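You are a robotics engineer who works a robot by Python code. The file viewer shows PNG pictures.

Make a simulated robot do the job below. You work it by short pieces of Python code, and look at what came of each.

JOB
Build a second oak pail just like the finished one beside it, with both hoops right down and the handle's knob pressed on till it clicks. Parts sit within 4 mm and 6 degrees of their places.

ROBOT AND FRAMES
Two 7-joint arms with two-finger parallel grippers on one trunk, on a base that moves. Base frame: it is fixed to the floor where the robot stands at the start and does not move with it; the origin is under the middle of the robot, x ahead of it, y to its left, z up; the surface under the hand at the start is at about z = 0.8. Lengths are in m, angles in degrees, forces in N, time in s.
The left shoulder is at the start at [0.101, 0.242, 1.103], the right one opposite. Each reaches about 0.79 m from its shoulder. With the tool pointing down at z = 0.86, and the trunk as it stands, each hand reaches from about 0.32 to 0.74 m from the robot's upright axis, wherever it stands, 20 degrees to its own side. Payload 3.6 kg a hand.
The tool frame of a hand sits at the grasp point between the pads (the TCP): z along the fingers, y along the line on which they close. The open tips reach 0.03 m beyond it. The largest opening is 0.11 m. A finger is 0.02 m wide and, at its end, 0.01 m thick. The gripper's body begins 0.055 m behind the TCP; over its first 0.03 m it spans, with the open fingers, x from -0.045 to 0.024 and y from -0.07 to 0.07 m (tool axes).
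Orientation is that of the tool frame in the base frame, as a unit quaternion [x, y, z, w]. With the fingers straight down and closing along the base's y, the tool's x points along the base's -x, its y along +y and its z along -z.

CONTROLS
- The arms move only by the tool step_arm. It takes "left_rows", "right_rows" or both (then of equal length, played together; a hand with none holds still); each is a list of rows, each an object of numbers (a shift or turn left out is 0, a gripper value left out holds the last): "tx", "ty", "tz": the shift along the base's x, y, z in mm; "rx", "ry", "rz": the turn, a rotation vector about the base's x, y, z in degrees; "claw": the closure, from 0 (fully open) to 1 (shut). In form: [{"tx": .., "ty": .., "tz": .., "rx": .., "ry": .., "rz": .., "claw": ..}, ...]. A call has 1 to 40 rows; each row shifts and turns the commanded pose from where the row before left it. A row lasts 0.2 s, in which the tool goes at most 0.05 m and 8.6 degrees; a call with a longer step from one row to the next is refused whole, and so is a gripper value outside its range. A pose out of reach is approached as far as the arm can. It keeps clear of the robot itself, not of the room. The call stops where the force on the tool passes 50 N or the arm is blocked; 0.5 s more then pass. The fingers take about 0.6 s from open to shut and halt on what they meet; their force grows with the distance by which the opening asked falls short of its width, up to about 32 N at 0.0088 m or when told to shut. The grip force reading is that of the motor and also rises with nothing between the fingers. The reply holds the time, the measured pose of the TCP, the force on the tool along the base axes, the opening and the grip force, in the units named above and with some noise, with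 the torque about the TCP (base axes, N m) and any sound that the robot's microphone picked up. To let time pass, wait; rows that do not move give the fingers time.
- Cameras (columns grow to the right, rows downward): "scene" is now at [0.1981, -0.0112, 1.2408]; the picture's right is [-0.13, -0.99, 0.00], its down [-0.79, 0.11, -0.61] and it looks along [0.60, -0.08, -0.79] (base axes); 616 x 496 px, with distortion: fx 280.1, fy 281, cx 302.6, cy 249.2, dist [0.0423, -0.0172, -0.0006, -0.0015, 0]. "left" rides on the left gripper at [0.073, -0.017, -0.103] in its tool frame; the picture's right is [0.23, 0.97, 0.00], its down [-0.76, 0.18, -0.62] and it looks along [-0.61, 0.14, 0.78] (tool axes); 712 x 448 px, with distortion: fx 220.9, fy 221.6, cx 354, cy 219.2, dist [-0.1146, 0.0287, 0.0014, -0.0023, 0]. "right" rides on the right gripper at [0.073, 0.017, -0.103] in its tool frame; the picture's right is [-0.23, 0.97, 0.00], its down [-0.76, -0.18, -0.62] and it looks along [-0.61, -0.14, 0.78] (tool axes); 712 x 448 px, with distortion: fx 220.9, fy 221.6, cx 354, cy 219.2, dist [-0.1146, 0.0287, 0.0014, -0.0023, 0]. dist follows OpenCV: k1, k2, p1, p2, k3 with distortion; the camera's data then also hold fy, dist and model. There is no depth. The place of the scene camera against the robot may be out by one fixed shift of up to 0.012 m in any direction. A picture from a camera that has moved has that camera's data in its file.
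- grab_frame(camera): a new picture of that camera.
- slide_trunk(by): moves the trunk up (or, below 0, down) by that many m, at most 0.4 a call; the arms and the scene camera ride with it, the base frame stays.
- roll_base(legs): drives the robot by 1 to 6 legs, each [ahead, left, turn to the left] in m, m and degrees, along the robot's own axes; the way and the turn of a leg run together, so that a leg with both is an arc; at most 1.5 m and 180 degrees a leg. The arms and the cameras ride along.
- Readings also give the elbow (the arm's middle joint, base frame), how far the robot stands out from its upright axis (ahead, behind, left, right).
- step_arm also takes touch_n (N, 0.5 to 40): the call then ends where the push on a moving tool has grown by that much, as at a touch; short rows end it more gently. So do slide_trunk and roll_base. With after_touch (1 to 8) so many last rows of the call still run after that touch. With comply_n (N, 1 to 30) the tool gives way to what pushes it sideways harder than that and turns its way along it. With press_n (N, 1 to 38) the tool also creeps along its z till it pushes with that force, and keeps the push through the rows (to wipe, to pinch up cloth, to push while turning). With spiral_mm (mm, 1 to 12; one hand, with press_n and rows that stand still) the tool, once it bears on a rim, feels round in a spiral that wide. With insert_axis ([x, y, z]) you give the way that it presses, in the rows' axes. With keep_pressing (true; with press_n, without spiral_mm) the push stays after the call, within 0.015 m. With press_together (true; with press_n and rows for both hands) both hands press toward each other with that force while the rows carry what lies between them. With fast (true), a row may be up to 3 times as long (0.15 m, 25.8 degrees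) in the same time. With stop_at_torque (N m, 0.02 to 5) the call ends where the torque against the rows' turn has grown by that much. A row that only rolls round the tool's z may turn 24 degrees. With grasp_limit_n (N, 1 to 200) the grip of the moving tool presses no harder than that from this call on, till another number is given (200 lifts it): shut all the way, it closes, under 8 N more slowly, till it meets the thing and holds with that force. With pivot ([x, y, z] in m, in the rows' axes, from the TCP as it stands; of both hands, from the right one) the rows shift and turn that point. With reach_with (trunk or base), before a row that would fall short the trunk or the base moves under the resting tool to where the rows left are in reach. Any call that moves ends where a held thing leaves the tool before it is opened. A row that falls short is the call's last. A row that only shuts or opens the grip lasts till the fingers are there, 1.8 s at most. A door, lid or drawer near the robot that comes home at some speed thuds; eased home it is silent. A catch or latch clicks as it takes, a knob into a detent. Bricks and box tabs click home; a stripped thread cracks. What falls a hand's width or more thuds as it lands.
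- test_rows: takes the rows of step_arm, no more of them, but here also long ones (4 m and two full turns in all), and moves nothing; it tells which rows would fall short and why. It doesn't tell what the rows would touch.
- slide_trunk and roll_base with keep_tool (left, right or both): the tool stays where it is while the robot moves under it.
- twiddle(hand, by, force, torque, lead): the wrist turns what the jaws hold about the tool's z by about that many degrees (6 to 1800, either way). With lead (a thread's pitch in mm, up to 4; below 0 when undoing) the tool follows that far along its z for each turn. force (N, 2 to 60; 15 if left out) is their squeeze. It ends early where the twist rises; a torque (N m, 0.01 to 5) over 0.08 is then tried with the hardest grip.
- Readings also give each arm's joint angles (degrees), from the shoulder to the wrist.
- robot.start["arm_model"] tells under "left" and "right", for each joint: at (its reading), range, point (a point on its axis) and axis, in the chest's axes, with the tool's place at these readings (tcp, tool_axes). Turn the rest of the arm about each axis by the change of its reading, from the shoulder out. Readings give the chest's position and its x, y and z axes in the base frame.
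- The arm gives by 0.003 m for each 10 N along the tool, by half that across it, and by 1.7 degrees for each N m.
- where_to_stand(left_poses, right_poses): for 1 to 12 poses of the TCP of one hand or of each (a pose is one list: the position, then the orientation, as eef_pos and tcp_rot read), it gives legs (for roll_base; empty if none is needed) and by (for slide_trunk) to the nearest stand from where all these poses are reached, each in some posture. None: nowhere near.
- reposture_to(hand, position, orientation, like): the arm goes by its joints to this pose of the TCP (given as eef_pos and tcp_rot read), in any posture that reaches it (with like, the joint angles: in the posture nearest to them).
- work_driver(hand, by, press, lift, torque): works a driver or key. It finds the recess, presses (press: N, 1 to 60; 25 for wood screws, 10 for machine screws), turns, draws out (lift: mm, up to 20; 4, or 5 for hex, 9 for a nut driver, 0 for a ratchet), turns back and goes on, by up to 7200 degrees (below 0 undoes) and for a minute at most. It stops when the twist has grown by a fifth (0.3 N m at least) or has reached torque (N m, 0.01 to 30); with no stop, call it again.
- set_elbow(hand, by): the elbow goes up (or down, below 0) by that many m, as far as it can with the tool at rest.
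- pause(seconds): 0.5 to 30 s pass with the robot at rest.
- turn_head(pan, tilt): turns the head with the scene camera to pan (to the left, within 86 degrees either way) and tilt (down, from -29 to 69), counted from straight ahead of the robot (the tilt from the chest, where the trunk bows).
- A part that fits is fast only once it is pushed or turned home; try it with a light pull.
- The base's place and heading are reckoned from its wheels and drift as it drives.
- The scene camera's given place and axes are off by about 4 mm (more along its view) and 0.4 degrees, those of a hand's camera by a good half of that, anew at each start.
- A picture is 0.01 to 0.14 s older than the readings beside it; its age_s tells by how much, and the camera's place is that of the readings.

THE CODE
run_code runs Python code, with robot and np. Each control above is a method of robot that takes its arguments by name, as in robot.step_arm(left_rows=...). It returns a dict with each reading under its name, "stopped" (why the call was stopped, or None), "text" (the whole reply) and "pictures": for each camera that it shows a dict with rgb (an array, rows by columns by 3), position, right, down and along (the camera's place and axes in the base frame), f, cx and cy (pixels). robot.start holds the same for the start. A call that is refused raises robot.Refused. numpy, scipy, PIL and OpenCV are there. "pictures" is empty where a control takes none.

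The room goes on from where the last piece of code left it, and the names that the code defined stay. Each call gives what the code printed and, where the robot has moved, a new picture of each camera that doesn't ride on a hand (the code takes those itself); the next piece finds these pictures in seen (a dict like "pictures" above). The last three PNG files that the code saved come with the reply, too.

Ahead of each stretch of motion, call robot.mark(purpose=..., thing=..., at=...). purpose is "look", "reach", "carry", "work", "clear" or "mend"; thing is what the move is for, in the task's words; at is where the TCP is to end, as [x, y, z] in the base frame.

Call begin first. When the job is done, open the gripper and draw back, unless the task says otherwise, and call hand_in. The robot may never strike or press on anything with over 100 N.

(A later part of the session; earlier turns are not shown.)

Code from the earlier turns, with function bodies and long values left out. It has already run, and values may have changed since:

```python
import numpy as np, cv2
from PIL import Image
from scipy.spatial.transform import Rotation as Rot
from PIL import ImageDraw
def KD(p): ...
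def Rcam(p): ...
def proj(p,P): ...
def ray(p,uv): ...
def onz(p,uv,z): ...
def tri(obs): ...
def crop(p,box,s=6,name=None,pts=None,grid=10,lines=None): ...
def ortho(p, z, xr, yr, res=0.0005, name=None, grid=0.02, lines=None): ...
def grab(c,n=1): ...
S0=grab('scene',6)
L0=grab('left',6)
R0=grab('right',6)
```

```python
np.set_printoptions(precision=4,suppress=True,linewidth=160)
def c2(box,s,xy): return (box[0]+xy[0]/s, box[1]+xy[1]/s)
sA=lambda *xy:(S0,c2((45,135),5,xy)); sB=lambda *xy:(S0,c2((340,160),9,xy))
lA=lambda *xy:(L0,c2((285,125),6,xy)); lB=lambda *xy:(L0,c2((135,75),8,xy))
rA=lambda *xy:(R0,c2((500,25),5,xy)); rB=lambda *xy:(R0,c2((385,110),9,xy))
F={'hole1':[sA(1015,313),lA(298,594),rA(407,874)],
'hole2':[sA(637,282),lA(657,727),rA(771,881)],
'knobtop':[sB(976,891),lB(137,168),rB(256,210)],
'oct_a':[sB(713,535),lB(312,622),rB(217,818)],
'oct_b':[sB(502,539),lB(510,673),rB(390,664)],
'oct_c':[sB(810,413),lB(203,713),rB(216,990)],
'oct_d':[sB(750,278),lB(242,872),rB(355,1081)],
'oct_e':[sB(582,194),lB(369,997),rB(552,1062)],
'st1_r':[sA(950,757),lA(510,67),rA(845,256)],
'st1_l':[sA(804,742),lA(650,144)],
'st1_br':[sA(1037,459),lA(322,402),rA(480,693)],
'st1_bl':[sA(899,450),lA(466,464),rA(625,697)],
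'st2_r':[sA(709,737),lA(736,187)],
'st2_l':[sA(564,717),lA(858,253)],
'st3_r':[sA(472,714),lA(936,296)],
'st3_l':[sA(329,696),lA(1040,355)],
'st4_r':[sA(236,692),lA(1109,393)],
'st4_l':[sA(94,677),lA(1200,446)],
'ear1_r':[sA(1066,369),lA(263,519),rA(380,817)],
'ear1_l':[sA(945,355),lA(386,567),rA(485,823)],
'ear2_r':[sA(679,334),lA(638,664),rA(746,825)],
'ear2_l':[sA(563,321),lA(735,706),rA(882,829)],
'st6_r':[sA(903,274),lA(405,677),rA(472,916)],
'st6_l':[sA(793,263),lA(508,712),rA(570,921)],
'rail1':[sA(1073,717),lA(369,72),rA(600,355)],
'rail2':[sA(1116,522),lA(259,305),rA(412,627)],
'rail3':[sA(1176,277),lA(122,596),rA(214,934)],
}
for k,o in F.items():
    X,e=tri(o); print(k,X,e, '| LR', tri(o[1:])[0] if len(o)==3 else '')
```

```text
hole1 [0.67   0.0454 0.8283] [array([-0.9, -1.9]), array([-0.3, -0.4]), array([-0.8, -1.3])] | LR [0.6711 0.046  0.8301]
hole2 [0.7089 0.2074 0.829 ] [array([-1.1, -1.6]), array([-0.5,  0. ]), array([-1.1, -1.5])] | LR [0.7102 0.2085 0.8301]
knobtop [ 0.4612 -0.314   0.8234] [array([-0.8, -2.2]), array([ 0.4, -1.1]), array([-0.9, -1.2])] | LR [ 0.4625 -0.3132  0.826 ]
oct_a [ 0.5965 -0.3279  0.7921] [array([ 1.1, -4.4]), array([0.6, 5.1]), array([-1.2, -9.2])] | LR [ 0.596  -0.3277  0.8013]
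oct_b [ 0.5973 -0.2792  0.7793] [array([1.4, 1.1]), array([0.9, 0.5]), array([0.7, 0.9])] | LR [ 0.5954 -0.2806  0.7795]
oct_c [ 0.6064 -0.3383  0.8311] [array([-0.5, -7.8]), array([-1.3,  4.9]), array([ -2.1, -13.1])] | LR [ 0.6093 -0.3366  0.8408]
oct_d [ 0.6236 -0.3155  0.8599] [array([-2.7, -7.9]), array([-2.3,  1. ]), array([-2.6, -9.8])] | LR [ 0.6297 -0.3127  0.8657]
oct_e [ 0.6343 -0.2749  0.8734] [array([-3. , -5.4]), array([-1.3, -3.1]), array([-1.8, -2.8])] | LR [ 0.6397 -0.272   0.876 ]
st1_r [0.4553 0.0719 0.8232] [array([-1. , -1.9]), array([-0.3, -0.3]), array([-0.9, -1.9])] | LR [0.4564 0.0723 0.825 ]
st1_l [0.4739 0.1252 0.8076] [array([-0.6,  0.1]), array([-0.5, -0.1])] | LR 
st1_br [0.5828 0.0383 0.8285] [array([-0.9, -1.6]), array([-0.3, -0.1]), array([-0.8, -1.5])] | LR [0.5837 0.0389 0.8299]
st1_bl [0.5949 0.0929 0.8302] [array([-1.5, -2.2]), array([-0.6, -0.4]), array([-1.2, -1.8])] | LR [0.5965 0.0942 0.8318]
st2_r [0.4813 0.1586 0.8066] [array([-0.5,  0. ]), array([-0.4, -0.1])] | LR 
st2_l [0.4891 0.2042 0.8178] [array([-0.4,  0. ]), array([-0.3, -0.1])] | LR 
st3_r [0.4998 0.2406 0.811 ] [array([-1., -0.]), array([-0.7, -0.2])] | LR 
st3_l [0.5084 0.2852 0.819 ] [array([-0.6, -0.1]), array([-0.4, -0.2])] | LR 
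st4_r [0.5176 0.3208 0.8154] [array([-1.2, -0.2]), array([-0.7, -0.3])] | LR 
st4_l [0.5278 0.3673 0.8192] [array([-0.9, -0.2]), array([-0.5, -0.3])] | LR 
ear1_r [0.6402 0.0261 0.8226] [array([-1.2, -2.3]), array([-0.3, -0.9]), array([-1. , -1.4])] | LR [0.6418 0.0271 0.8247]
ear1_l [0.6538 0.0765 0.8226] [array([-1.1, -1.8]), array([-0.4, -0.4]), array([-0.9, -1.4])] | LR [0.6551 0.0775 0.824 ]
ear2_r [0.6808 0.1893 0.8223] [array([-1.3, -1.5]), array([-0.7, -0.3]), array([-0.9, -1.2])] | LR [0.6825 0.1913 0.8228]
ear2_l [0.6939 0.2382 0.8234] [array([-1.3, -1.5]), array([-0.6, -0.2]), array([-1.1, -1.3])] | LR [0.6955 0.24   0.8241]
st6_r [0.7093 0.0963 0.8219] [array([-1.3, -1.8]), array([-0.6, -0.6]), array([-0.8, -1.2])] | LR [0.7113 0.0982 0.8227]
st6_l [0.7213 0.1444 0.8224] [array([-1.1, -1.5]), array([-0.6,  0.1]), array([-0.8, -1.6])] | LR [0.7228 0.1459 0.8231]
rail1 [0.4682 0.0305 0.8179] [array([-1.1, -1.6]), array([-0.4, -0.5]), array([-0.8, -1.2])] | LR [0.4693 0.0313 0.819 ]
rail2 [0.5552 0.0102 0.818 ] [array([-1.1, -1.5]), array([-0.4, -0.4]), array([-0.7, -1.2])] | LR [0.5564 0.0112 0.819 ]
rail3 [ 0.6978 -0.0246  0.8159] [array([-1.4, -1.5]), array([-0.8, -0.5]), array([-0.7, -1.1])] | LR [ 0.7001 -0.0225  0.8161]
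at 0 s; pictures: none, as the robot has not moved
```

```python
for nm,(f,pts) in {'S':(sB,[(713,535),(502,539),(322,437),(280,297),(388,202),(582,194),(750,278),(810,413)]),'L':(lB,[(312,622),(510,673),(203,713),(242,872),(369,997)]),'R':(rB,[(390,664),(217,818),(216,990),(355,1081),(552,1062)])}.items():
    for q in pts:
        p,uv=f(*q); print(nm,q,onz(p,uv,0.833)[0])
```

```text
S (713, 535) [ 0.5489 -0.2922  0.833 ]
S (502, 539) [ 0.5541 -0.2462  0.833 ]
S (322, 437) [ 0.5903 -0.2163  0.833 ]
S (280, 297) [ 0.6374 -0.22    0.833 ]
S (388, 202) [ 0.6673 -0.256   0.833 ]
S (582, 194) [ 0.6634 -0.3041  0.833 ]
S (750, 278) [ 0.628  -0.3329  0.833 ]
S (810, 413) [ 0.5822 -0.3284  0.833 ]
L (312, 622) [ 0.561  -0.2943  0.833 ]
L (510, 673) [ 0.5653 -0.2455  0.833 ]
L (203, 713) [ 0.5927 -0.3304  0.833 ]
L (242, 872) [ 0.6408 -0.3335  0.833 ]
L (369, 997) [ 0.6766 -0.3069  0.833 ]
R (390, 664) [ 0.5606 -0.294   0.833 ]
R (217, 818) [ 0.5914 -0.333   0.833 ]
R (216, 990) [ 0.6399 -0.3369  0.833 ]
R (355, 1081) [ 0.6764 -0.3053  0.833 ]
R (552, 1062) [ 0.6816 -0.2567  0.833 ]
at 0 s; pictures: none, as the robot has not moved
```

```python
from scipy.optimize import least_squares
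F['oct_a']=[sB(713,535),lB(312,622),rB(390,664)]
F['oct_b']=[sB(502,539),lB(510,673)]
F['oct_c']=[sB(810,413),lB(203,713),rB(217,818)]
F['oct_d']=[sB(750,278),lB(242,872),rB(216,990)]
F['oct_e']=[sB(582,194),lB(369,997),rB(355,1081)]
F['oct_f']=[sB(388,202),rB(552,1062)]
def adj(p,d):
    q=dict(p); Rr=Rot.from_rotvec(d[3:]).as_matrix()
    q['position']=p['position']+d[:3]
    for k in ['right','down','along']: q[k]=Rr@p[k]
    return q
cams=[S0,L0,R0]
def ci(p): return [i for i,c in enumerate(cams) if c is p][0]
def res(x):
    cs=[adj(c,x[6*i:6*i+6]) for i,c in enumerate(cams)]
    r=[]
    for k,o in F.items():
        oo=[(cs[ci(p)],uv) for p,uv in o]; X,_=tri(oo)
        for p,uv in oo: r+=list((proj(p,X)[0]-uv)/0.4)
    r+=list(x[:3]/0.007)+list(x[3:6]/np.radians(.3))
    for i in (1,2): r+=list(x[6*i:6*i+3]/0.002)+list(x[6*i+3:6*i+6]/np.radians(.2))
    return np.array(r)
sol=least_squares(res,np.zeros(18),x_scale=0.001)
print(sol.x.reshape(3,6)[:,:3]*1000,np.degrees(sol.x.reshape(3,6)[:,3:]),np.sqrt(np.mean(sol.fun**2)))
S0a,L0a,R0a=[adj(c,sol.x[6*i:6*i+6]) for i,c in enumerate(cams)]
P0={}
for k,o in F.items():
    oo=[([S0a,L0a,R0a][ci(p)],uv) for p,uv in o]; P0[k],e=tri(oo); print(k,P0[k],e)
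rC=lambda *xy:c2((120,30),5,xy)
# finished pail: inner corners of short staves' tops
for z in (0.92,0.93,0.94,0.95):
    Q=onz(R0a,[rC(582,243),rC(354,278),rC(297,467),rC(786,393),rC(578,781),rC(759,763),rC(404,680)],z)
    A=np.c_[2*Q[:,:2],np.ones(len(Q))]; s=np.linalg.lstsq(A,(Q[:,:2]**2).sum(1),rcond=None)[0]
    print(z,s[:2],np.sqrt(s[2]+s[0]**2+s[1]**2),np.degrees(np.arctan2(Q[:,1]-s[1],Q[:,0]-s[0])))
Q=np.array([P0['oct_'+k] for k in 'acdef']);A=np.c_[2*Q[:,:2],np.ones(len(Q))]; s=np.linalg.lstsq(A,(Q[:,:2]**2).sum(1),rcond=None)[0]
print(s[:2],np.sqrt(s[2]+s[0]**2+s[1]**2),np.degrees(np.arctan2(Q[:,1]-s[1],Q[:,0]-s[0])))
```

```text
[[ 1.1691  2.6836  2.6056]
 [ 0.132  -0.2308  0.3171]
 [-0.2275  0.0117 -0.5298]] [[-0.2139 -0.2305  0.2171]
 [ 0.1412  0.0259 -0.1783]
 [-0.0816  0.0702  0.1025]] 0.45650352234482394
hole1 [0.6708 0.0464 0.8289] [array([ 0.3, -0.1]), array([0.3, 0. ]), array([-0., -0.])]
hole2 [0.71   0.209  0.8291] [array([0.2, 0. ]), array([0.1, 0.1]), array([-0. , -0.1])]
knobtop [ 0.4618 -0.3134  0.825 ] [array([0.1, 0.2]), array([-0. ,  0.2]), array([0.1, 0. ])]
oct_a [ 0.5596 -0.2943  0.8318] [array([-0.1, -0.5]), array([ 0.1, -0.4]), array([-0.2, -0.1])]
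oct_b [ 0.5688 -0.2507  0.8252] [array([-0.1,  0.1]), array([-0.2,  0. ])]
oct_c [ 0.5932 -0.3324  0.8298] [array([0.2, 0.4]), array([0.1, 0. ]), array([0.2, 0.4])]
oct_d [ 0.6416 -0.3366  0.8295] [array([-0.2,  0.1]), array([-0.2, -0.1]), array([-0. ,  0.1])]
oct_e [ 0.674  -0.3056  0.8335] [array([ 0.2, -0.3]), array([ 0.3, -0.1]), array([-0., -0.])]
st1_r [0.4561 0.073  0.823 ] [array([-0. , -0.1]), array([-0. ,  0.1]), array([ 0. , -0.2])]
st1_l [0.47   0.1232 0.8206] [array([-0.,  0.]), array([-0., -0.])]
st1_br [0.5836 0.0393 0.8289] [array([0.2, 0.3]), array([0.1, 0.3]), array([ 0.1, -0.1])]
st1_bl [0.5958 0.0941 0.8304] [array([-0.3, -0.4]), array([-0.2, -0.1]), array([-0.2, -0.4])]
st2_r [0.4777 0.1562 0.8185] [array([ 0.1, -0. ]), array([0.1, 0. ])]
st2_l [0.4863 0.2016 0.8276] [array([0.4, 0. ]), array([0.3, 0.1])]
st3_r [0.4975 0.2381 0.8195] [array([-0.2, -0. ]), array([-0.1, -0. ])]
st3_l [0.507  0.2833 0.8255] [array([0.3, 0. ]), array([0.2, 0.1])]
st4_r [0.5169 0.3196 0.8205] [array([-0.3, -0. ]), array([-0.2, -0.1])]
st4_l [0.5282 0.3674 0.8223] [array([0., 0.]), array([0., 0.])]
ear1_r [0.6411 0.0271 0.8232] [array([-0.1, -0.5]), array([ 0.1, -0.4]), array([-0.2, -0. ])]
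ear1_l [0.6547 0.0776 0.823 ] [array([ 0.1, -0. ]), array([0.1, 0. ]), array([-0., -0.])]
ear2_r [0.6818 0.1908 0.8224] [array([-0.1,  0.1]), array([-0.1, -0.1]), array([0.1, 0.2])]
ear2_l [0.695  0.2399 0.8234] [array([-0., -0.]), array([ 0. , -0.1]), array([0. , 0.2])]
st6_r [0.7102 0.0975 0.8224] [array([-0.2, -0.1]), array([-0.1, -0.2]), array([-0. ,  0.2])]
st6_l [0.7222 0.1457 0.8228] [array([0.1, 0.2]), array([-0. ,  0.4]), array([ 0. , -0.3])]
rail1 [0.469  0.0314 0.8179] [array([-0.1,  0.3]), array([-0.2, -0. ]), array([0.1, 0.3])]
rail2 [0.556  0.0111 0.8184] [array([-0. ,  0.3]), array([-0.1,  0.1]), array([0.1, 0.2])]
rail3 [ 0.6985 -0.0236  0.8168] [array([-0.3,  0.3]), array([-0.4,  0.1]), array([0.1, 0.1])]
oct_f [ 0.6794 -0.257   0.8322] [array([-0.1, -0.3]), array([-0.1, -0.3])]
0.92 [ 0.3834 -0.5515] 0.0715078034299417 [ 149.3845 -165.1131 -122.22    106.396   -30.2009   15.5394  -73.5027]
0.93 [ 0.3815 -0.5453] 0.06888722431760236 [ 149.3845 -165.1131 -122.22    106.396   -30.2009   15.5394  -73.5027]
0.94 [ 0.3796 -0.5392] 0.0662666452052569 [ 149.3845 -165.1131 -122.22    106.396   -30.2009   15.5394  -73.5027]
0.95 [ 0.3777 -0.5331] 0.06364606609291194 [ 149.3845 -165.1131 -122.22    106.396   -30.2009   15.5394  -73.5027]
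[ 0.6197 -0.2767] 0.06247294697416861 [-163.693  -115.4373  -69.9608  -27.9949   18.285 ]
at 0 s; pictures: none, as the robot has not moved
```

```python
def gam(p,g=0.5,gain=1.0):
    q=dict(p); q['rgb']=np.clip(255*gain*(p['rgb']/255.)**g,0,255).astype(np.uint8); return q
def circ(c,r,z,n=72): 
    a=np.linspace(0,2*np.pi,n+1); return np.c_[c[0]+r*np.cos(a),c[1]+r*np.sin(a),np.full(n+1,z)]
def octa(c,r,z,yaw):
    a=np.radians(yaw+22.5+45*np.arange(9)); return np.c_[c[0]+r*np.cos(a),c[1]+r*np.sin(a),np.full(9,z)]
C=np.array([0.6197,-0.2767])
crop(gam(L0a,1,3.0),(140,130,240,215),12,'a.png',pts=np.r_[circ(C,0.0745,0.832),circ(C,0.0745,0.812),circ(C,0.083,0.832),circ(C,0.083,0.802)])
crop(gam(S0a,1,3.0),(350,165,450,245),12,'b.png',pts=np.r_[circ(C,0.0745,0.832),circ(C,0.0745,0.812),circ(C,0.083,0.832),circ(C,0.083,0.802)])
ortho(S0a,0.832,(0.52,0.72),(-0.38,-0.18),0.0002,'c.png',lines=[octa(C,0.0625,0,-5.3)])
AM=robot.start['arm_model']
def fk(hand,q,chest=None,full=False):
    m=AM[hand]; R=np.eye(3); t=np.zeros(3); pts=[];axs=[]
    for i in range(7):
        a=np.array(m['axis'][i]); a=a/np.linalg.norm(a); p=np.array(m['point'][i])
        pts.append(R@p+t); axs.append(R@a)
        th=np.radians(q[i]-m['at'][i]); Kx=np.array([[0,-a[2],a[1]],[a[2],0,-a[0]],[-a[1],a[0],0]])
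        Ri=np.eye(3)+np.sin(th)*Kx+(1-np.cos(th))*Kx@Kx
        t=t+R@(p-Ri@p); R=R@Ri
    P=R@np.array(m['tcp'])+t; T=R@np.array(m['tool_axes']).T
    pts=np.array(pts);axs=np.array(axs)
    if chest is not None:
        cp,cR=chest; P=cp+cR@P; T=cR@T; pts=cp+pts@cR.T; axs=axs@cR.T
    return (P,T,pts,axs) if full else (P,T)
ST=robot.start
def chest_of(r): return (np.array(r['chest position']),np.array(r['chest axes']).T)
for h in ['left','right']:
    P,T,pts,axs=fk(h,ST[h+'_joint angles'],chest_of(ST),True); print(P,T,pts,sep='\n')
    print('zero',fk(h,[0]*7,None,True))
```

```text
[0.4105 0.0314 1.1239]
[[-1.      0.0001 -0.0008]
 [ 0.0001  1.      0.0004]
 [ 0.0008  0.0003 -1.    ]]
[[0.1018 0.173  1.1033]
 [0.1018 0.2411 1.1033]
 [0.1683 0.27   1.1625]
 [0.3331 0.3101 1.3032]
 [0.373  0.2235 1.3193]
 [0.4106 0.0314 1.3138]
 [0.4106 0.0314 1.2588]]
zero (array([ 0.0197,  0.2418, -0.7899]), array([[-1.    , -0.0002,  0.0006],
       [-0.0002,  1.    ,  0.    ],
       [-0.0006, -0.    , -1.    ]]), array([[ 0.0193,  0.1737,  0.0001],
       [ 0.0193,  0.2418,  0.0001],
       [ 0.0194,  0.2417, -0.0935],
       [ 0.0487,  0.2418, -0.3119],
       [ 0.0196,  0.2418, -0.4041],
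       [ 0.0196,  0.2417, -0.5999],
       [ 0.0196,  0.2418, -0.6549]]), array([[ 0.    , -1.    ,  0.    ],
       [ 1.    ,  0.    ,  0.0006],
       [-0.0007, -0.0001,  1.    ],
       [ 0.0001, -1.    , -0.0001],
       [-0.0007, -0.    ,  1.    ],
       [-0.0001, -0.8659,  0.5002],
       [-0.0006, -0.    ,  1.    ]]))
[ 0.4039 -0.4025  1.0902]
[[-1.      0.0002  0.0008]
 [ 0.0002  1.      0.0006]
 [-0.0008  0.0006 -1.    ]]
[[ 0.1018 -0.1743  1.1034]
 [ 0.1018 -0.2424  1.1034]
 [ 0.1869 -0.2051  1.1145]
 [ 0.3942 -0.1419  1.1546]
 [ 0.4161 -0.2241  1.2006]
 [ 0.4037 -0.4026  1.2802]
 [ 0.4037 -0.4025  1.2252]]
zero (array([ 0.0198, -0.2416, -0.7898]), array([[-1.    ,  0.    ,  0.0008],
       [-0.    ,  1.    ,  0.0001],
       [-0.0008,  0.0001, -1.    ]]), array([[ 0.0193, -0.1736,  0.0002],
       [ 0.0193, -0.2417,  0.0002],
       [ 0.0193, -0.2417, -0.0933],
       [ 0.0486, -0.2417, -0.3117],
       [ 0.0195, -0.2416, -0.4039],
       [ 0.0196, -0.2416, -0.5997],
       [ 0.0196, -0.2416, -0.6548]]), array([[ 0.    , -1.    ,  0.    ],
       [-1.    ,  0.    , -0.0007],
       [ 0.0006,  0.    , -1.    ],
       [ 0.0001, -1.    , -0.0001],
       [ 0.0006,  0.0001, -1.    ],
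       [ 0.0004, -0.8659, -0.5003],
       [ 0.0008,  0.0001, -1.    ]]))
at 0 s; pictures: a.png, b.png, c.png
```

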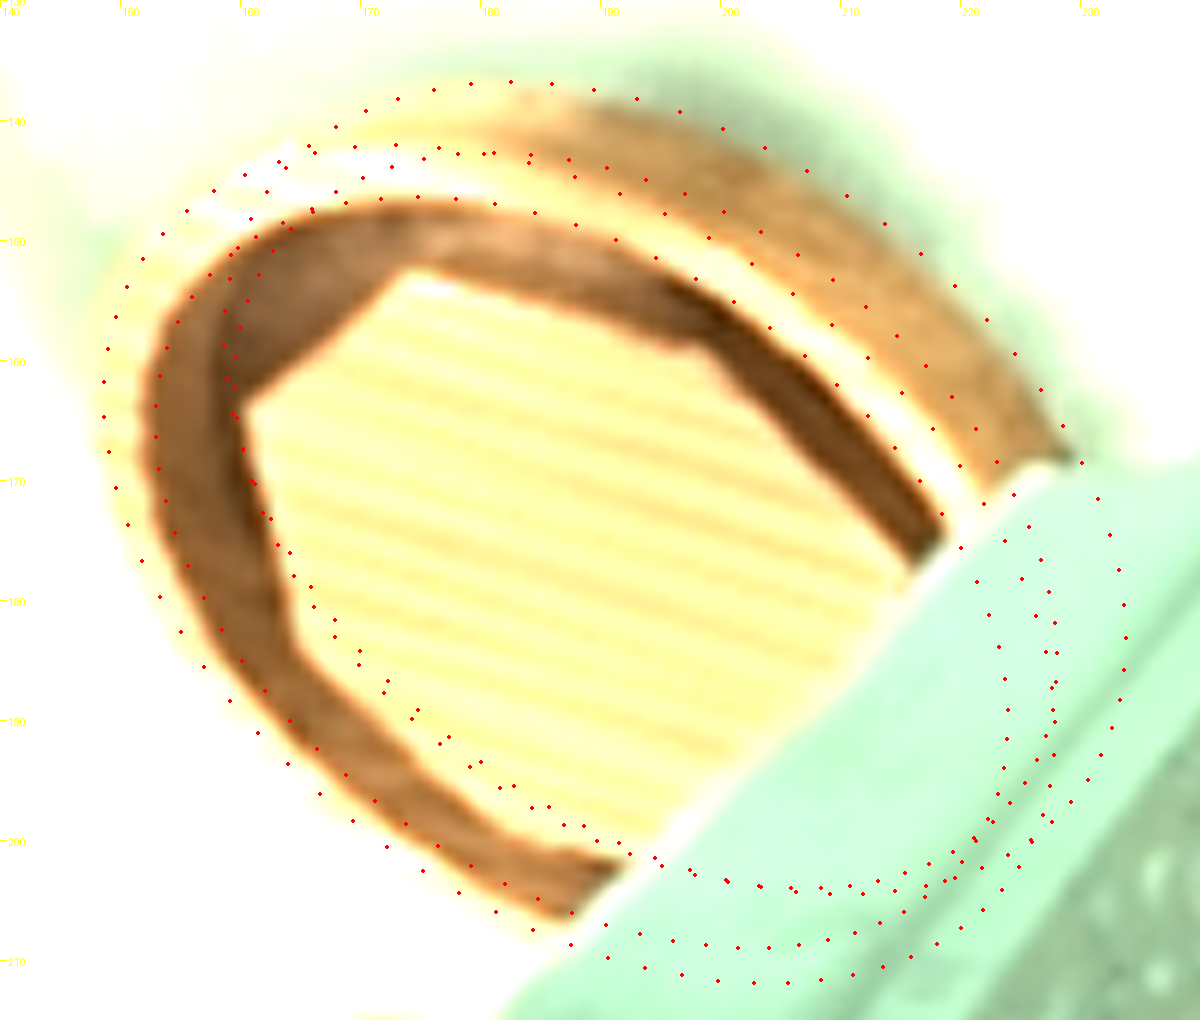

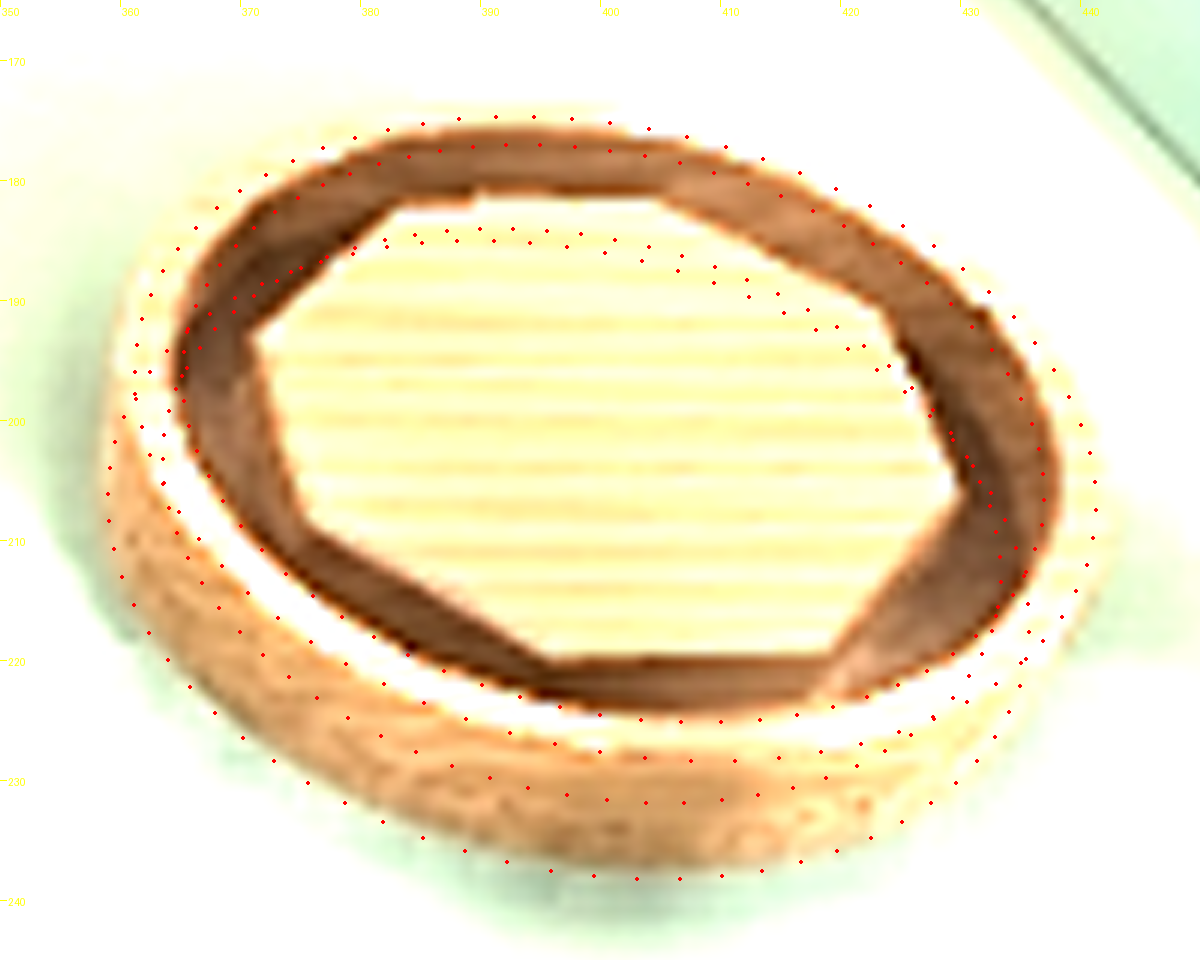

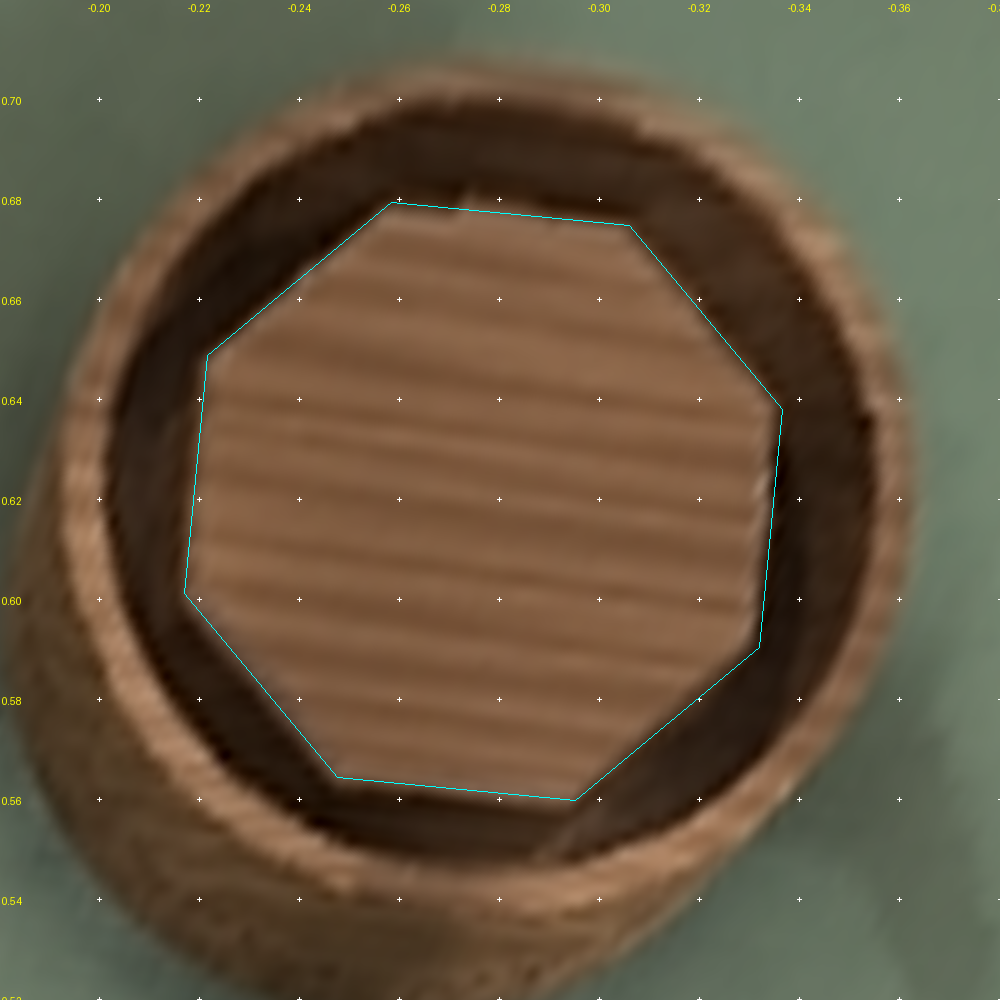

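```python
LIM=np.array(AM['left']['range'])
def Rax(a,th):
    th=np.atleast_1d(th); a=np.array(a,float); a/=np.linalg.norm(a)
    return Rot.from_rotvec(th[:,None]*a).as_matrix()
def Rz(d): return Rot.from_euler('z',d,degrees=True).as_matrix()
A6=np.array([0,-np.sqrt(3)/2,0.5]); MIR=np.diag([1.,-1,1]); T0=np.diag([-1.,1,-1])
PSI=np.radians(np.arange(-60,200,4.))
def ik_all(hand,P,T,chest,psi=PSI):
    cp,cR=chest; P=cR.T@(np.array(P)-cp); T=cR.T@T
    if hand=='right': P=MIR@P; T=MIR@T@MIR
    S=np.array([0.0193,0.2418,0]); W=P-0.19*T[:,2]-S; d=np.linalg.norm(W)
    e=np.array([0.0293,0,-0.3119]); f=np.array([-0.0293,0,-0.288]); le,lf=np.linalg.norm(e),np.linalg.norm(f)
    c=(d*d-le*le-lf*lf)/(2*le*lf)
    if abs(c)>1: return None
    q4=np.arccos(c)+np.arctan2(.0293,.3119)+np.arctan2(.0293,.288)
    R4=Rax([0,-1,0],q4)[0]; w0=e+R4@f; w0/=np.linalg.norm(w0); e0=e-w0*(e@w0); e0/=np.linalg.norm(e0)
    B0=np.c_[w0,e0,np.cross(w0,e0)]
    w=W/d; dn=np.array([0,0,-1.]); dn=dn-w*(dn@w); dn/=np.linalg.norm(dn); ou=np.cross(w,dn)
    E=np.cos(psi)[:,None]*dn+np.sin(psi)[:,None]*ou
    B=np.stack([np.tile(w,(len(psi),1)),E,np.cross(w,E)],2); Ru=B@B0.T
    eu=Rot.from_matrix(Ru).as_euler('YXZ'); q1,q2,q3=-eu[:,0],eu[:,1],eu[:,2]
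    Rw=np.transpose(Ru@R4,(0,2,1))@T@T0
    c6=(Rw[:,2,2]-0.25)/0.75; ok=np.abs(c6)<=1
    out=[]
    wrap=lambda a:(a+np.pi)%(2*np.pi)-np.pi
    for sg in (1,-1):
        q6=sg*np.arccos(np.clip(c6,-1,1)); R6=Rax(A6,q6)
        q5=wrap(np.arctan2(Rw[:,1,2],Rw[:,0,2])-np.arctan2(R6[:,1,2],R6[:,0,2]))
        R7=np.transpose(Rax([0,0,1],q5)@R6,(0,2,1))@Rw; q7=np.arctan2(R7[:,1,0],R7[:,0,0])
        out.append(np.degrees(np.c_[q1,q2,q3,np.full(len(psi),q4),q5,q6,q7]))
    out=np.array(out); mg=np.minimum(out-LIM[:,0],LIM[:,1]-out); mg[...,3]=np.minimum(mg[...,3],out[...,3]-15)
    return out,mg.min(2)
def quatT(q): return Rot.from_quat(q).as_matrix()
for h in ['left','right']:
    o,m=ik_all(h,ST[h+'_eef_pos'],quatT(ST[h+'_tcp_rot']),chest_of(ST))
    d=np.abs(o-np.array(ST[h+'_joint angles'])).max(2); i=np.unravel_index(d.argmin(),d.shape); print(o[i],np.degrees(PSI[i[1]]))
YAW=-13.6; U=Rz(YAW)[:,0]; V=Rz(YAW)[:,1]; Z=np.array([0,0,1.])
for k in P0:
    if k[:2] in('st','ea','ho','ra'): print(k,round(P0[k]@U,4),round(P0[k]@V,4),round(P0[k][2],4))
def toolT(a,n,beta,cam=1):
    b=np.radians(beta); z=-np.cos(b)*a-np.sin(b)*n; x=cam*(-np.sin(b)*a+np.cos(b)*n); return np.c_[x,np.cross(z,x),z]
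def chest_at(u,v,hd,h,pitch=8,cx=0.06):
    R=Rz(YAW+hd); return (u*U+v*V+R@np.array([cx,0,1.1076+h]), R@Rot.from_euler('y',pitch,degrees=True).as_matrix())
def summ(hand,P,T,ch):
    r=ik_all(hand,P,T,ch)
    if r is None: return 'far'
    o,m=r; s=''
    for b in (0,1):
        ok=np.where(m[b]>3)[0]
        if len(ok)==0: s+=' | --'.ljust(62)
        else:
            i=m[b].argmax(); s+=f' | m{m[b,i]:.0f} psi{np.degrees(PSI[i]):.0f}[{np.degrees(PSI[ok[0]]):.0f},{np.degrees(PSI[ok[-1]]):.0f}] {np.round(o[b,i]).astype(int)}'.ljust(62)
    return s
for hand,ch in [('left',chest_at(0.08,-0.12,0,0.2)),('right',chest_at(0.08,0.1,0,0.2))]:
    print(hand)
    for nm,u,v in [('f1',.425,.204),('f4',.425,.456),('b1',.617,.204),('b4',.667,.456)]:
        T=toolT(-U,Z,30); print(nm,summ(hand,u*U+v*V+0.823*Z,T,ch))
    for k in range(-3,5):
        n=Rz(-5.3+45*k)[:,0]; T=toolT(Z,n,30); print(45*k,summ(hand,np.r_[C,0.96]+0.065*n,T,ch))
```

```text
[ 145.2205   18.081   -99.3777  100.5586  163.8306 -106.7363  112.2901] 128.0
[ 93.7149 -11.8014  43.3717 112.1577  -9.1192 180.      -9.816 ] -59.99999999999999
hole1 0.6411 0.2029 0.8289
hole2 0.6409 0.3701 0.8291
st1_r 0.4262 0.1782 0.823
st1_l 0.4279 0.2303 0.8206
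st1_br 0.558 0.1754 0.8289
st1_bl 0.557 0.2315 0.8304
st2_r 0.4276 0.2641 0.8185
st2_l 0.4253 0.3103 0.8276
st3_r 0.4276 0.3484 0.8195
st3_l 0.4262 0.3946 0.8255
st4_r 0.4272 0.4322 0.8205
st4_l 0.427 0.4813 0.8223
ear1_r 0.6167 0.1771 0.8232
ear1_l 0.6181 0.2294 0.823
ear2_r 0.6178 0.3458 0.8224
ear2_l 0.6191 0.3966 0.8234
st6_r 0.6674 0.2618 0.8224
st6_l 0.6677 0.3115 0.8228
rail1 0.4485 0.1408 0.8179
rail2 0.5378 0.1416 0.8184
rail3 0.6845 0.1413 0.8168
left
f1  | m38 psi56[-12,144] [-28  31 -11 106 123  20  75]            | m38 psi56[-12,144] [-28  31 -11 106 -47 -20 -94]           
f4  | m50 psi48[-28,168] [-16  28  31  72 -83  41 -98]            | m57 psi128[-60,168] [  -9   70  -44   72 -100  -40   17]   
b1  | m34 psi108[-40,140] [  53   48 -103   82  130   50  115]    | m62 psi64[-40,140] [ 17  39 -42  82 -25 -29 -89]           
b4 far
-135  | --                                                          | --                                                         
-90 far
-45 far
0 far
45 far
90  | m47 psi88[-24,140] [  78   24  -90   70 -101   61  121]     | m47 psi88[-24,132] [ 78  24 -90  70 112 -61 -27]           
135  | m25 psi116[-12,140] [  96   20 -122   96 -139   45 -129]    | m48 psi76[-12,140] [ 66  26 -82  96  64 -73  57]           
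180  | m21 psi124[20,148] [  99   -2 -126   87 -141   73  -86]     | m30 psi80[0,148] [  71    7  -91   87   66 -103  124]      
right
f1  | m15 psi32[-24,92] [ 22  -8 -90  69 104  96  70]             | m15 psi32[-24,92] [ 22  -8 -90  69 -17 -96 -51]            
f4 far
b1  | --                                                          | --                                                         
b4 far
-135  | m38 psi72[-44,128] [  50   52  -54   91 -123   68  134]     | m53 psi36[-44,128] [ 31  32 -15  91  85 -99  -8]           
-90  | m29 psi52[-60,140] [  64   29  -44   44 -134  108   50]     | m29 psi-4[-60,112] [  58   11   11   44   76 -134  -59]    
-45 far
0 far
45 far
90  | m28 psi116[-8,144] [  92    7 -119   61 -133  101  -70]     | m16 psi16[-8,144] [  50   -7  -26   61   37 -141  155]     
135  | m21 psi40[16,140] [  39   18  -44   99  139  128 -151]      | m40 psi56[-16,140] [  49   26  -58   99   61 -124  131]    
180  | m18 psi-4[-24,128] [ 19  -3   3 110 146 111 133]            | m34 psi16[-24,128] [  20   13   -9  110   47 -108   40]
at 0 s; pictures: none, as the robot has not moved
```

```python
import time,itertools
PS2=np.radians(np.arange(0,170,10.))
def poses(beta):
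    L=[]
    for nm,u,v in [('f1',.427,.204),('f4',.427,.456),('b1',.617,.204),('b4',.667,.456)]:
        T=toolT(-U,Z,beta); L.append((nm,u*U+v*V+0.826*Z,T))
    for k in range(-3,5):
        n=Rz(-5.3+45*k)[:,0]; T=toolT(Z,n,beta); L.append((45*k,np.r_[C,0.97 if abs(k)!=2 else 1.01]+0.067*n,T))
    return L
t0=time.time(); out=[]
for h,pitch,cx in [(0,13.2,0.0855),(0.12,6,0.05)]:
  for u in (0.06,0.12):
    for v in (-0.3,-0.24,-0.18,-0.12,-0.06):
      for hd in (0,-15,-30,-45,-60):
        ch=chest_at(u,v,hd,h,pitch,cx); ms=[]
        for nm,P,T in poses(30):
            r=ik_all('left',P,T,ch,PS2); ms.append(-99 if r is None else r[1].max())
        out.append((min(ms),h,u,v,hd,np.round(ms).astype(int)))
out.sort(key=lambda a:-a[0])
for o in out[:25]: print(round(o[0]),*o[1:])
print(time.time()-t0)
print(onz(S0a,[(0,318),(300,350),(600,381)],0.804)@np.c_[U,V])
print(robot.where_to_stand(left_poses=[list(P)+list(Rot.from_matrix(T).as_quat()) for nm,P,T in poses(30)]))
```

```text
5 0 0.06 -0.18 -30 [10 40 20 39 26 22 19 26 51 32  5  5]
5 0.12 0.12 -0.12 -30 [ 5 31 29 48 23 33 31 41 57 23  5 13]
4 0.12 0.06 -0.12 -45 [ 4 31 22 20 23 29 33 37 62 28  7  9]
4 0.12 0.06 -0.06 -45 [ 4 23 24 45 25 33 13 29 63 28 10 12]
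3 0 0.12 -0.18 -15 [ 3 42 14 51 34 28 20 34 52 28  4  9]
3 0.12 0.12 -0.18 -30 [ 6 39 28 21 21 33 33 45 56 24  3  5]
2 0 0.12 -0.24 -15 [12 43 22 36 27 25 26 30 49 30  3  2]
1 0 0.06 -0.12 -30 [ 1 33 14 48 28 22 16 27 54 31  7 13]
0 0 0.06 -0.06 -45 [ 2 23 10 39 29 17 22 30 52 23  0  7]
-1 0.12 0.06 -0.06 -60 [-1 19 17 26 23 27 34 45 39 23  2  5]
-2 0 0.06 -0.12 -45 [ 7 29 18 42 21 20 17 29 47 24 -2 -1]
-4 0.12 0.12 -0.06 -45 [-4 19 20 39 26 32 35 49 46 14 -2  9]
-4 0 0.12 -0.06 -30 [-4 23  0 41 36 24 26 41 47 18  0 13]
-5 0.12 0.12 -0.12 -45 [ 0 27 19 34 25 27 37 47 45 15 -5  0]
-5 0 0.06 -0.06 -60 [-3 16 13 31  7 11 11 12 27 21 -5 -4]
-5 0 0.12 -0.12 -30 [ 1 29  7 43 30 25 25 36 45 17 -5  3]
-5 0 0.12 -0.12 -15 [-5 33  7 48 32 20  8 30 55 29  8 18]
-6 0 0.06 -0.18 -45 [10 27 26  1 16 11 20 21 31 28  0 -6]
-7 0 0.12 -0.18 -30 [ 9 35 16 45 20 23 28 31 45 18 -7 -5]
-9 0.12 0.12 -0.06 -60 [-9 16 11 36 21 30 41 51 35 10 -9 -4]
-11 0 0.12 -0.24 -30 [ 13  31  26  16  11  22  20  28  42  22  -5 -11]
-11 0 0.12 -0.06 -45 [ -7  16   4  39  25  19  24  37  36  10 -11  -2]
-14 0 0.12 -0.12 -45 [  0  24  13  41  15  21  26  29  36  11 -14 -10]
-17 0 0.12 -0.18 -45 [  5  23  18  24   6  12  13  25  26  15 -12 -17]
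-17 0 0.12 -0.06 -60 [-11  13  10  32  11  12  17  22  30   8 -17 -14]
0.3377821445465088
[[ 0.3399  0.5449]
 [ 0.3373  0.0562]
 [ 0.3419 -0.3773]]
{'stopped': None, 'text': 'legs: [[0.075, -0.225, 0.0], [0.0, 0.0, -30.0]]\nby: 0.0', 'legs': [[0.075, -0.225, 0.0], [0.0, 0.0, -30.0]], 'by': 0.0, 'pictures': {}}
at 0 s; pictures: scene
```

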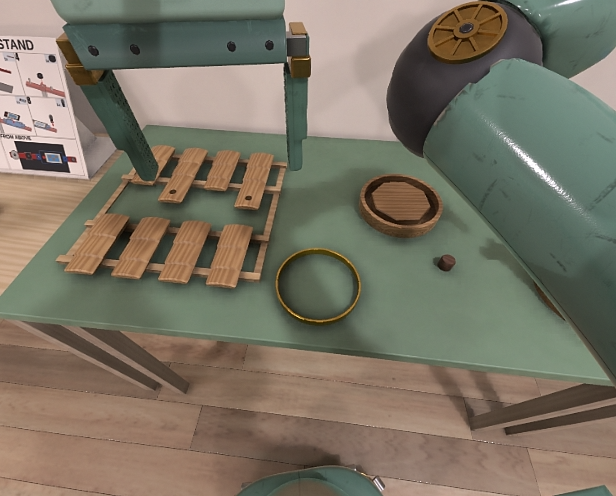

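```python
def show(ch,beta=30,hand='left'):
    for nm,P,T in poses(beta): print(str(nm).ljust(5),summ(hand,P,T,ch))
for a in [(0.0,-0.12,-20,0,13.2,0.0855),(0.08,-0.16,-25,0,13.2,0.0855),(0.08,-0.12,-35,0.15,5,0.05)]:
    print(a); show(chest_at(*a))
```

```text
(0.0, -0.12, -20, 0, 13.2, 0.0855)
f1     | --                                                          | --                                                         
f4     | m41 psi28[-60,80] [ -22   18   79   99 -118   74  -70]      | m27 psi48[-60,196] [-37  22  71  99 109 -55 145]           
b1     | m6 psi100[96,100] [-60  82  37 120 158  49  90]             | m24 psi32[-60,100] [  -7   30   28  120   39  -60 -148]    
b4     | m52 psi40[-16,196] [  -2   52   41   67 -111   46  -50]     | m41 psi-60[-60,196] [ 57  30  90  67  43 -95 131]          
-135   | m33 psi120[100,152] [ 121   14 -113   76 -131  119  -89]    | m12 psi144[88,152] [ 133    6 -135   76  138  -98  158]    
-90   far
-45   far
0     far
45     | m22 psi56[44,132] [  96   29  -56   37 -140  138   32]      | m22 psi52[28,84] [  95   28  -52   37  142 -140  -41]      
90     | m52 psi68[32,116] [  94   55  -63   89 -112  100  120]      | m38 psi44[20,116] [  75   44  -31   89  126 -125   15]     
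135    | m22 psi108[24,120] [ 136   54 -125  115 -115   62 -150]     | m29 psi44[24,120] [  61   39  -26  115  101 -132   74]     
180    | m31 psi116[64,144] [ 129   34 -116  110 -132   94 -105]     | m34 psi96[64,144] [ 110   38  -92  110  105 -117  137]     
(0.08, -0.16, -25, 0, 13.2, 0.0855)
f1     | m4 psi56[-12,76] [ -47  -18   62  140 -111   46  -56]       | m4 psi-16[-16,76] [  21  -17  120  140  117 -136  167]     
f4     | m39 psi20[-36,80] [ -21   16  101   87 -123   96  -94]      | m34 psi36[-36,80] [-32  14  92  87 121 -81 138]            
b1     | m16 psi172[-60,196] [151  56 131 128 113  87 149]           | m16 psi48[-60,196] [ -35   24   47  128   46  -45 -154]    
b4     | m50 psi28[-20,196] [ -14   41   70   69 -114   62  -69]     | m40 psi-60[-60,196] [  46   40  107   69   53 -111  132]   
-135   | m31 psi116[100,148] [ 127   31 -113  108 -133  125  -74]    | m18 psi104[96,116] [ 116   34 -100  108  141 -143 -154]    
-90    | m26 psi124[108,148] [ 129   20 -121   74 -118  136  -65]    | --                                                         
-45    | m21 psi120[104,140] [ 118   20 -122   48 -112  143  -46]    | --                                                         
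0      | m30 psi108[76,132] [ 118   36 -117   53  -96  131   -1]     | --                                                         
45     | m55 psi84[44,112] [109  64 -92  83 -93 108  64]             | m12 psi64[44,92] [  83   60  -54   83  152 -126  -31]      
90     | m30 psi44[32,196] [  50   61   -6  114 -133  127  116]      | m30 psi52[28,196] [  53   67  -13  114  134 -116   19]     
135    | m5 psi72[72,96] [  62   75  -37  139 -141  102 -166]        | m5 psi36[36,96] [  40   44   -2  139  126 -157   99]       
180    | m9 psi96[92,132] [ 113   53  -94  135 -155  126 -112]       | m9 psi88[84,132] [ 101   53  -81  135  119 -138  163]      
(0.08, -0.12, -35, 0.15, 5, 0.05)
f1     | m14 psi196[-12,196] [-52  68 -42 115  84 101 118]           | m14 psi196[-24,196] [ -52   68  -42  115  -33 -101    1]   
f4     | m33 psi16[-8,108] [ -17   10  112   66 -131   93 -118]      | m33 psi16[-24,88] [-17  10 112  66 105 -93 118]            
b1     | m39 psi152[-36,164] [-23  83 -50 105 114  75 133]           | m39 psi152[-60,164] [-23  83 -50 105 -24 -75  -5]          
b4     | m27 psi-4[-32,196] [   0   34   96   42 -134   68 -106]     | m27 psi-36[-60,196] [ 12  38 119  42  61 -79 107]          
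-135   | m25 psi112[96,136] [  99   34 -119  100 -139  111  -59]     | m17 psi84[-20,112] [  75   38  -85  100  115 -145 -155]    
-90    | m33 psi108[92,140] [  97   28 -111   67 -131  128  -54]     | m24 psi100[84,140] [  92   29 -102   67  140 -136 -137]    
-45    | m15 psi88[-60,140] [  82   23  -87   30 -145  140  -48]     | m15 psi72[-60,116] [  78   22  -70   30  134 -149 -114]    
0      | m26 psi76[60,136] [  75   39  -70   41 -134  133   -4]      | m24 psi68[44,104] [  72   38  -60   41  140 -138  -82]     
45     | m63 psi84[40,124] [  62   66  -65   78 -100   94   64]      | m37 psi52[24,120] [  37   51  -18   78  127 -123  -42]     
90     | m30 psi60[12,96] [   5   61    6  114 -130   95  124]       | m30 psi28[12,96] [  13   36   19  114  111 -134   13]      
135    | m11 psi-16[-28,108] [ 14 -10  28 133 128 141  95]           | m11 psi-16[-28,108] [  14  -10   28  133   57 -141   25]   
180    | m17 psi-4[-20,124] [ 13  -4  -1 127  98 143 154]            | m17 psi-4[-20,124] [  13   -4   -1  127   30 -143   86]
at 0 s; pictures: none, as the robot has not moved
```

```python
def downT(yaw):  # tool straight down; tool x (camera side) points to azimuth yaw (base frame)
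    x=Rz(yaw)[:,0]; z=-Z; return np.c_[x,np.cross(z,x),z]
def W3(u,v,z): return u*U+v*V+z*Z
for a in [(0.11,0.02,0,0,13.2,0.0855),(0.13,0.02,0,0.15,6,0.055)]:
    ch=chest_at(*a); print(a)
    for beta in (90,65):
      for cam in (-1,):
        for nm,u,v in [('f1',.52,.204),('f4',.52,.456),('b1',.76,.204),('b4',.76,.456)]:
            print(beta,cam,nm,summ('left',W3(u,v,0.84),toolT(-U,Z,beta,cam),ch))
        for az in (60,90,120):
            print(beta,cam,'ho',az,summ('left',W3(.55,.05,0.97),toolT(Z,Rz(YAW+az)[:,0],beta,cam),ch))
    for cy in (180,0): print('ho R',cy,summ('right',W3(.55,.03,1.08),downT(YAW+cy),ch))
    for k in range(-3,5):
        n=Rz(-5.3+45*k)[:,0]; print(45*k,summ('right',np.r_[C,0.97]+0.063*n,downT(-5.3+45*k+90),ch))
```

```text
(0.11, 0.02, 0, 0, 13.2, 0.0855)
90 -1 f1  | m17 psi80[72,132] [  77   48  -75  127 -147  118 -144]      | m17 psi64[56,132] [  59   42  -54  127  121 -142  126]     
90 -1 f4  | m11 psi64[-60,72] [  16   68   -2  116 -153  125  161]      | m28 psi60[-60,92] [  16   65    1  116  116 -131   71]     
90 -1 b1  | m20 psi20[-32,32] [ 69   4 -20  58 143 144 139]             | m43 psi72[-32,140] [  86   20  -70   58  107 -114   72]    
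90 -1 b4  | m25 psi-60[-60,132] [ 86   3  60  40  86 116 105]           | m25 psi-60[-60,132] [  86    3   60   40  -16 -116    2]   
90 -1 ho 60  | m50 psi52[-8,136] [  57   29  -46   94  -71   92 -101]      | m23 psi116[12,136] [ 108   33 -122   94 -141  -77   79]    
90 -1 ho 90  | m26 psi8[-20,116] [  27    5   -8  118 -119   97  -79]      | m26 psi36[-8,128] [ 33  27 -26 118 124 -66 145]            
90 -1 ho 120  | m8 psi-12[-20,128] [   9  -13   -5  136 -148   88  -71]     | m8 psi-12[-20,128] [  9 -13  -5 136  83 -88 160]           
65 -1 f1  | --                                                          | --                                                         
65 -1 f4  | m13 psi8[-60,196] [ 14  20  34 129 149 151 105]             | m15 psi12[-60,196] [  12   23   33  129   94 -146   50]    
65 -1 b1  | m36 psi108[-20,140] [ 106   32 -111   86 -128   67 -135]    | m57 psi88[-20,140] [ 90  34 -87  86  83 -83  81]           
65 -1 b4  | m28 psi-24[-60,60] [ 59   5  31  75 134 118 109]            | m60 psi32[-60,124] [  54   37  -13   75   71 -104   34]    
65 -1 ho 60  | m44 psi40[12,140] [  58   21  -35  100 -109  113  -91]      | m17 psi52[12,140] [  64   28  -45  100  147 -101  153]     
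65 -1 ho 90  | m22 psi16[4,132] [  39    9  -14  122 -141  116  -71]       | m22 psi88[-8,132] [ 91  51 -86 122 125 -35 149]            
65 -1 ho 120  | m4 psi36[32,132] [  37   24  -30  140 -158   87  -22]       | m4 psi-12[-12,132] [  24  -17   -8  140   83 -131 -163]    
ho R 180  | m34 psi116[84,172] [ 130   11  -91   94 -100  113 -133]     | m11 psi108[88,136] [ 125   11  -84   94  153 -121  127]    
ho R 0  | m34 psi116[84,172] [ 130   11  -91   94 -100  113   47]     | m11 psi108[88,136] [ 125   11  -84   94  153 -121  -53]    
-135  | m42 psi92[68,136] [ 110   42  -89  102 -122  116   59]      | m29 psi96[64,136] [ 115   42  -95  102  135 -111  -47]     
-90  | m46 psi100[68,136] [ 117   38 -101   90 -113  107    8]     | m30 psi84[60,136] [ 104   38  -80   90  134 -124  -93]     
-45  | m48 psi100[68,144] [ 115   29  -99   75 -115  109  -43]     | m32 psi76[56,128] [  99   28  -72   75  130 -132 -139]     
0  | m44 psi100[72,148] [ 113   21  -96   68 -116  111  -87]     | m18 psi120[56,140] [ 124   18 -117   68  145  -96  154]    
45  | m41 psi96[72,152] [ 110   18  -90   73 -123  115 -126]      | m33 psi84[60,144] [ 103   18  -78   73  131 -126  137]     
90  | m18 psi124[84,156] [ 129   18 -116   87  -90   89 -154]     | m31 psi88[64,152] [ 104   21  -81   87  133 -124  101]     
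135  | m21 psi80[72,152] [  97   27  -72  101 -143  135  149]      | m29 psi96[68,152] [ 110   29  -89  101  135 -114   56]     
180  | m37 psi92[72,144] [ 109   38  -86  107 -123  117  112]      | m29 psi100[68,144] [ 116   38  -96  107  135 -108    5]    
(0.13, 0.02, 0, 0.15, 6, 0.055)
90 -1 f1  | m27 psi108[-20,132] [  84   39 -120  110 -134   70 -119]    | m34 psi44[-20,132] [  24   30  -41  110   80 -127   92]    
90 -1 f4  | m24 psi12[-60,124] [ 11  16  21  99 140 140 107]            | m45 psi48[-60,124] [   5   42   -1   99   82 -118   46]    
90 -1 b1  | --                                                          | --                                                         
90 -1 b4 far
90 -1 ho 60  | m42 psi48[0,128] [  41   20  -48   69  -85  107 -130]       | m22 psi116[-4,136] [  80   24 -121   69 -142  -89   74]    
90 -1 ho 90  | m49 psi44[-24,108] [  22   28  -38   95  -76   64 -106]     | m36 psi20[-24,132] [ 14  13 -18  95 127 -85 123]           
90 -1 ho 120  | m32 psi12[-24,128] [  -3   10  -17  112 -108   48  -87]     | m32 psi12[-24,128] [ -3  10 -17 112  98 -48 118]           
65 -1 f1  | m18 psi-8[-24,48] [ -8  -5  -8 122 140 101 153]             | m22 psi0[-24,124] [  -7    1  -12  122   25 -102   43]     
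65 -1 f4  | m14 psi-20[-44,124] [ 14  -9  50 111 150 113  93]           | m33 psi16[-44,124] [  -4   13   28  111   57 -101   11]    
65 -1 b1  | m32 psi108[-28,140] [  80   23 -112   65 -132   51 -131]    | m48 psi88[-28,140] [ 69  25 -90  65  67 -62  71]           
65 -1 b4  | m24 psi-44[-60,68] [ 54   1  54  50 138  78 114]            | m35 psi-8[-60,140] [ 45  12  22  50  29 -80  -4]           
65 -1 ho 60  | m56 psi88[12,136] [  71   33  -91   85  -60   72 -115]      | m30 psi32[4,136] [  37   16  -32   85  134 -118  142]      
65 -1 ho 90  | m37 psi28[-4,128] [  20   19  -25  107 -126   88  -83]      | m37 psi68[-20,132] [ 45  42 -64 107 115 -47 135]           
65 -1 ho 120  | m21 psi108[0,128] [  86   41 -123  123  143   33   93]      | m21 psi68[-20,128] [  39   45  -69  123   36  -33 -150]    
ho R 180  | m35 psi96[72,168] [  99   12  -91  101 -122  108 -126]      | m35 psi96[64,160] [  99   12  -91  101  128 -108  124]     
ho R 0  | m35 psi96[72,168] [  99   12  -91  101 -122  108   54]      | m35 psi96[64,160] [  99   12  -91  101  128 -108  -56]     
-135  | m43 psi100[40,136] [  93   39 -104   98 -120   89   70]     | m46 psi76[40,136] [  71   39  -73   98  109 -114  -50]     
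-90  | m44 psi100[32,136] [  93   35 -103   85 -118   90   15]     | m55 psi80[32,136] [  77   35  -78   85  109 -108 -106]     
-45  | m45 psi100[-24,140] [  92   26 -102   70 -116   91  -36]    | m21 psi36[-8,116] [  58   13  -35   70   91 -141 -151]     
0  | m41 psi96[-20,144] [  89   18  -97   62 -120   94  -82]     | m26 psi120[-20,144] [ 101   14 -121   62  132  -78  146]   
45  | m39 psi96[-12,144] [  89   16  -97   68 -121   95 -119]     | m39 psi88[-12,144] [  85   16  -89   68  112 -101  120]    
90  | m25 psi120[28,144] [ 104   15 -121   82  -97   74 -147]     | m43 psi88[28,144] [  84   20  -90   82  111 -102   86]     
135  | m16 psi76[40,96] [  73   27  -77   96 -148  115  155]       | m48 psi76[40,144] [  73   27  -77   96  109 -115   51]     
180  | m42 psi100[44,140] [  93   35 -104  102 -122   90  123]     | m42 psi72[44,140] [  68   34  -70  102  109 -120    5]
at 0 s; pictures: none, as the robot has not moved
```

```python
from scipy.spatial.transform import Slerp
from scipy.interpolate import CubicSpline, PchipInterpolator
LAST=dict(ST); CMD={h:(np.array(ST[h+'_eef_pos']),quatT(ST[h+'_tcp_rot'])) for h in ('left','right')}
def pose(h,r=None):
    r=r or LAST; return np.array(r[h+'_eef_pos']),quatT(r[h+'_tcp_rot'])
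def mkrow(P0_,T0_,P1,T1,claw=None):
    d=(P1-P0_)*1000; rv=Rot.from_matrix(T1@T0_.T).as_rotvec(degrees=True)
    r=dict(tx=float(d[0]),ty=float(d[1]),tz=float(d[2]),rx=float(rv[0]),ry=float(rv[1]),rz=float(rv[2]))
    if claw is not None: r['claw']=float(claw)
    return r
def clawof(w): return float(np.clip(1-w/0.11,0,1))
def rep(r,hands=('left','right')):
    global LAST
    LAST=r; print('t',r['t'],'stopped:',r['stopped'])
    for h in hands:
        P,T=pose(h,r); print(h,'P',P,'uv',np.round([P@U,P@V],4),'F',r[h+'_ft_force'],'Tq',r[h+'_torque'],'w',r[h+'_grip_width'],'gf',r[h+'_gripper_force'],'q',r[h+'_joint angles'])
    known=set(ST.keys())
    for k in r:
        if k not in known: print(' ',k,':',r[k])
    return r
PL,TL=pose('left');PR,TR=pose('right')
r=robot.test_rows(left_rows=[mkrow(PL,TL,np.array([0.41,0.195,0.93]),TL)],right_rows=[mkrow(PR,TR,np.array([0.46,-0.08,1.12]),TR)]); print(r)
r=robot.test_rows(left_rows=[mkrow(PL,TL,np.array([0.41,0.195,0.93]),TL)]); print(r)
```

```text
{'stopped': None, 'text': 'right hand would fall short: row 1 (row 1: joint 2, 6 at its end (1 is at the shoulder); short by 0.318 m and 0.0 degrees; another posture of the arm reaches the last pose; with reach_with the robot looks for a place from which the rows are in reach)', 'right hand would fall short': 'row 1 (row 1: joint 2, 6 at its end (1 is at the shoulder); short by 0.318 m and 0.0 degrees; another posture of the arm reaches the last pose; with reach_with the robot looks for a place from which the rows are in reach)', 'pictures': {}}
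{'stopped': None, 'text': 'every row is in reach', 'every row is in reach': '', 'pictures': {}}
at 0 s; pictures: scene
```

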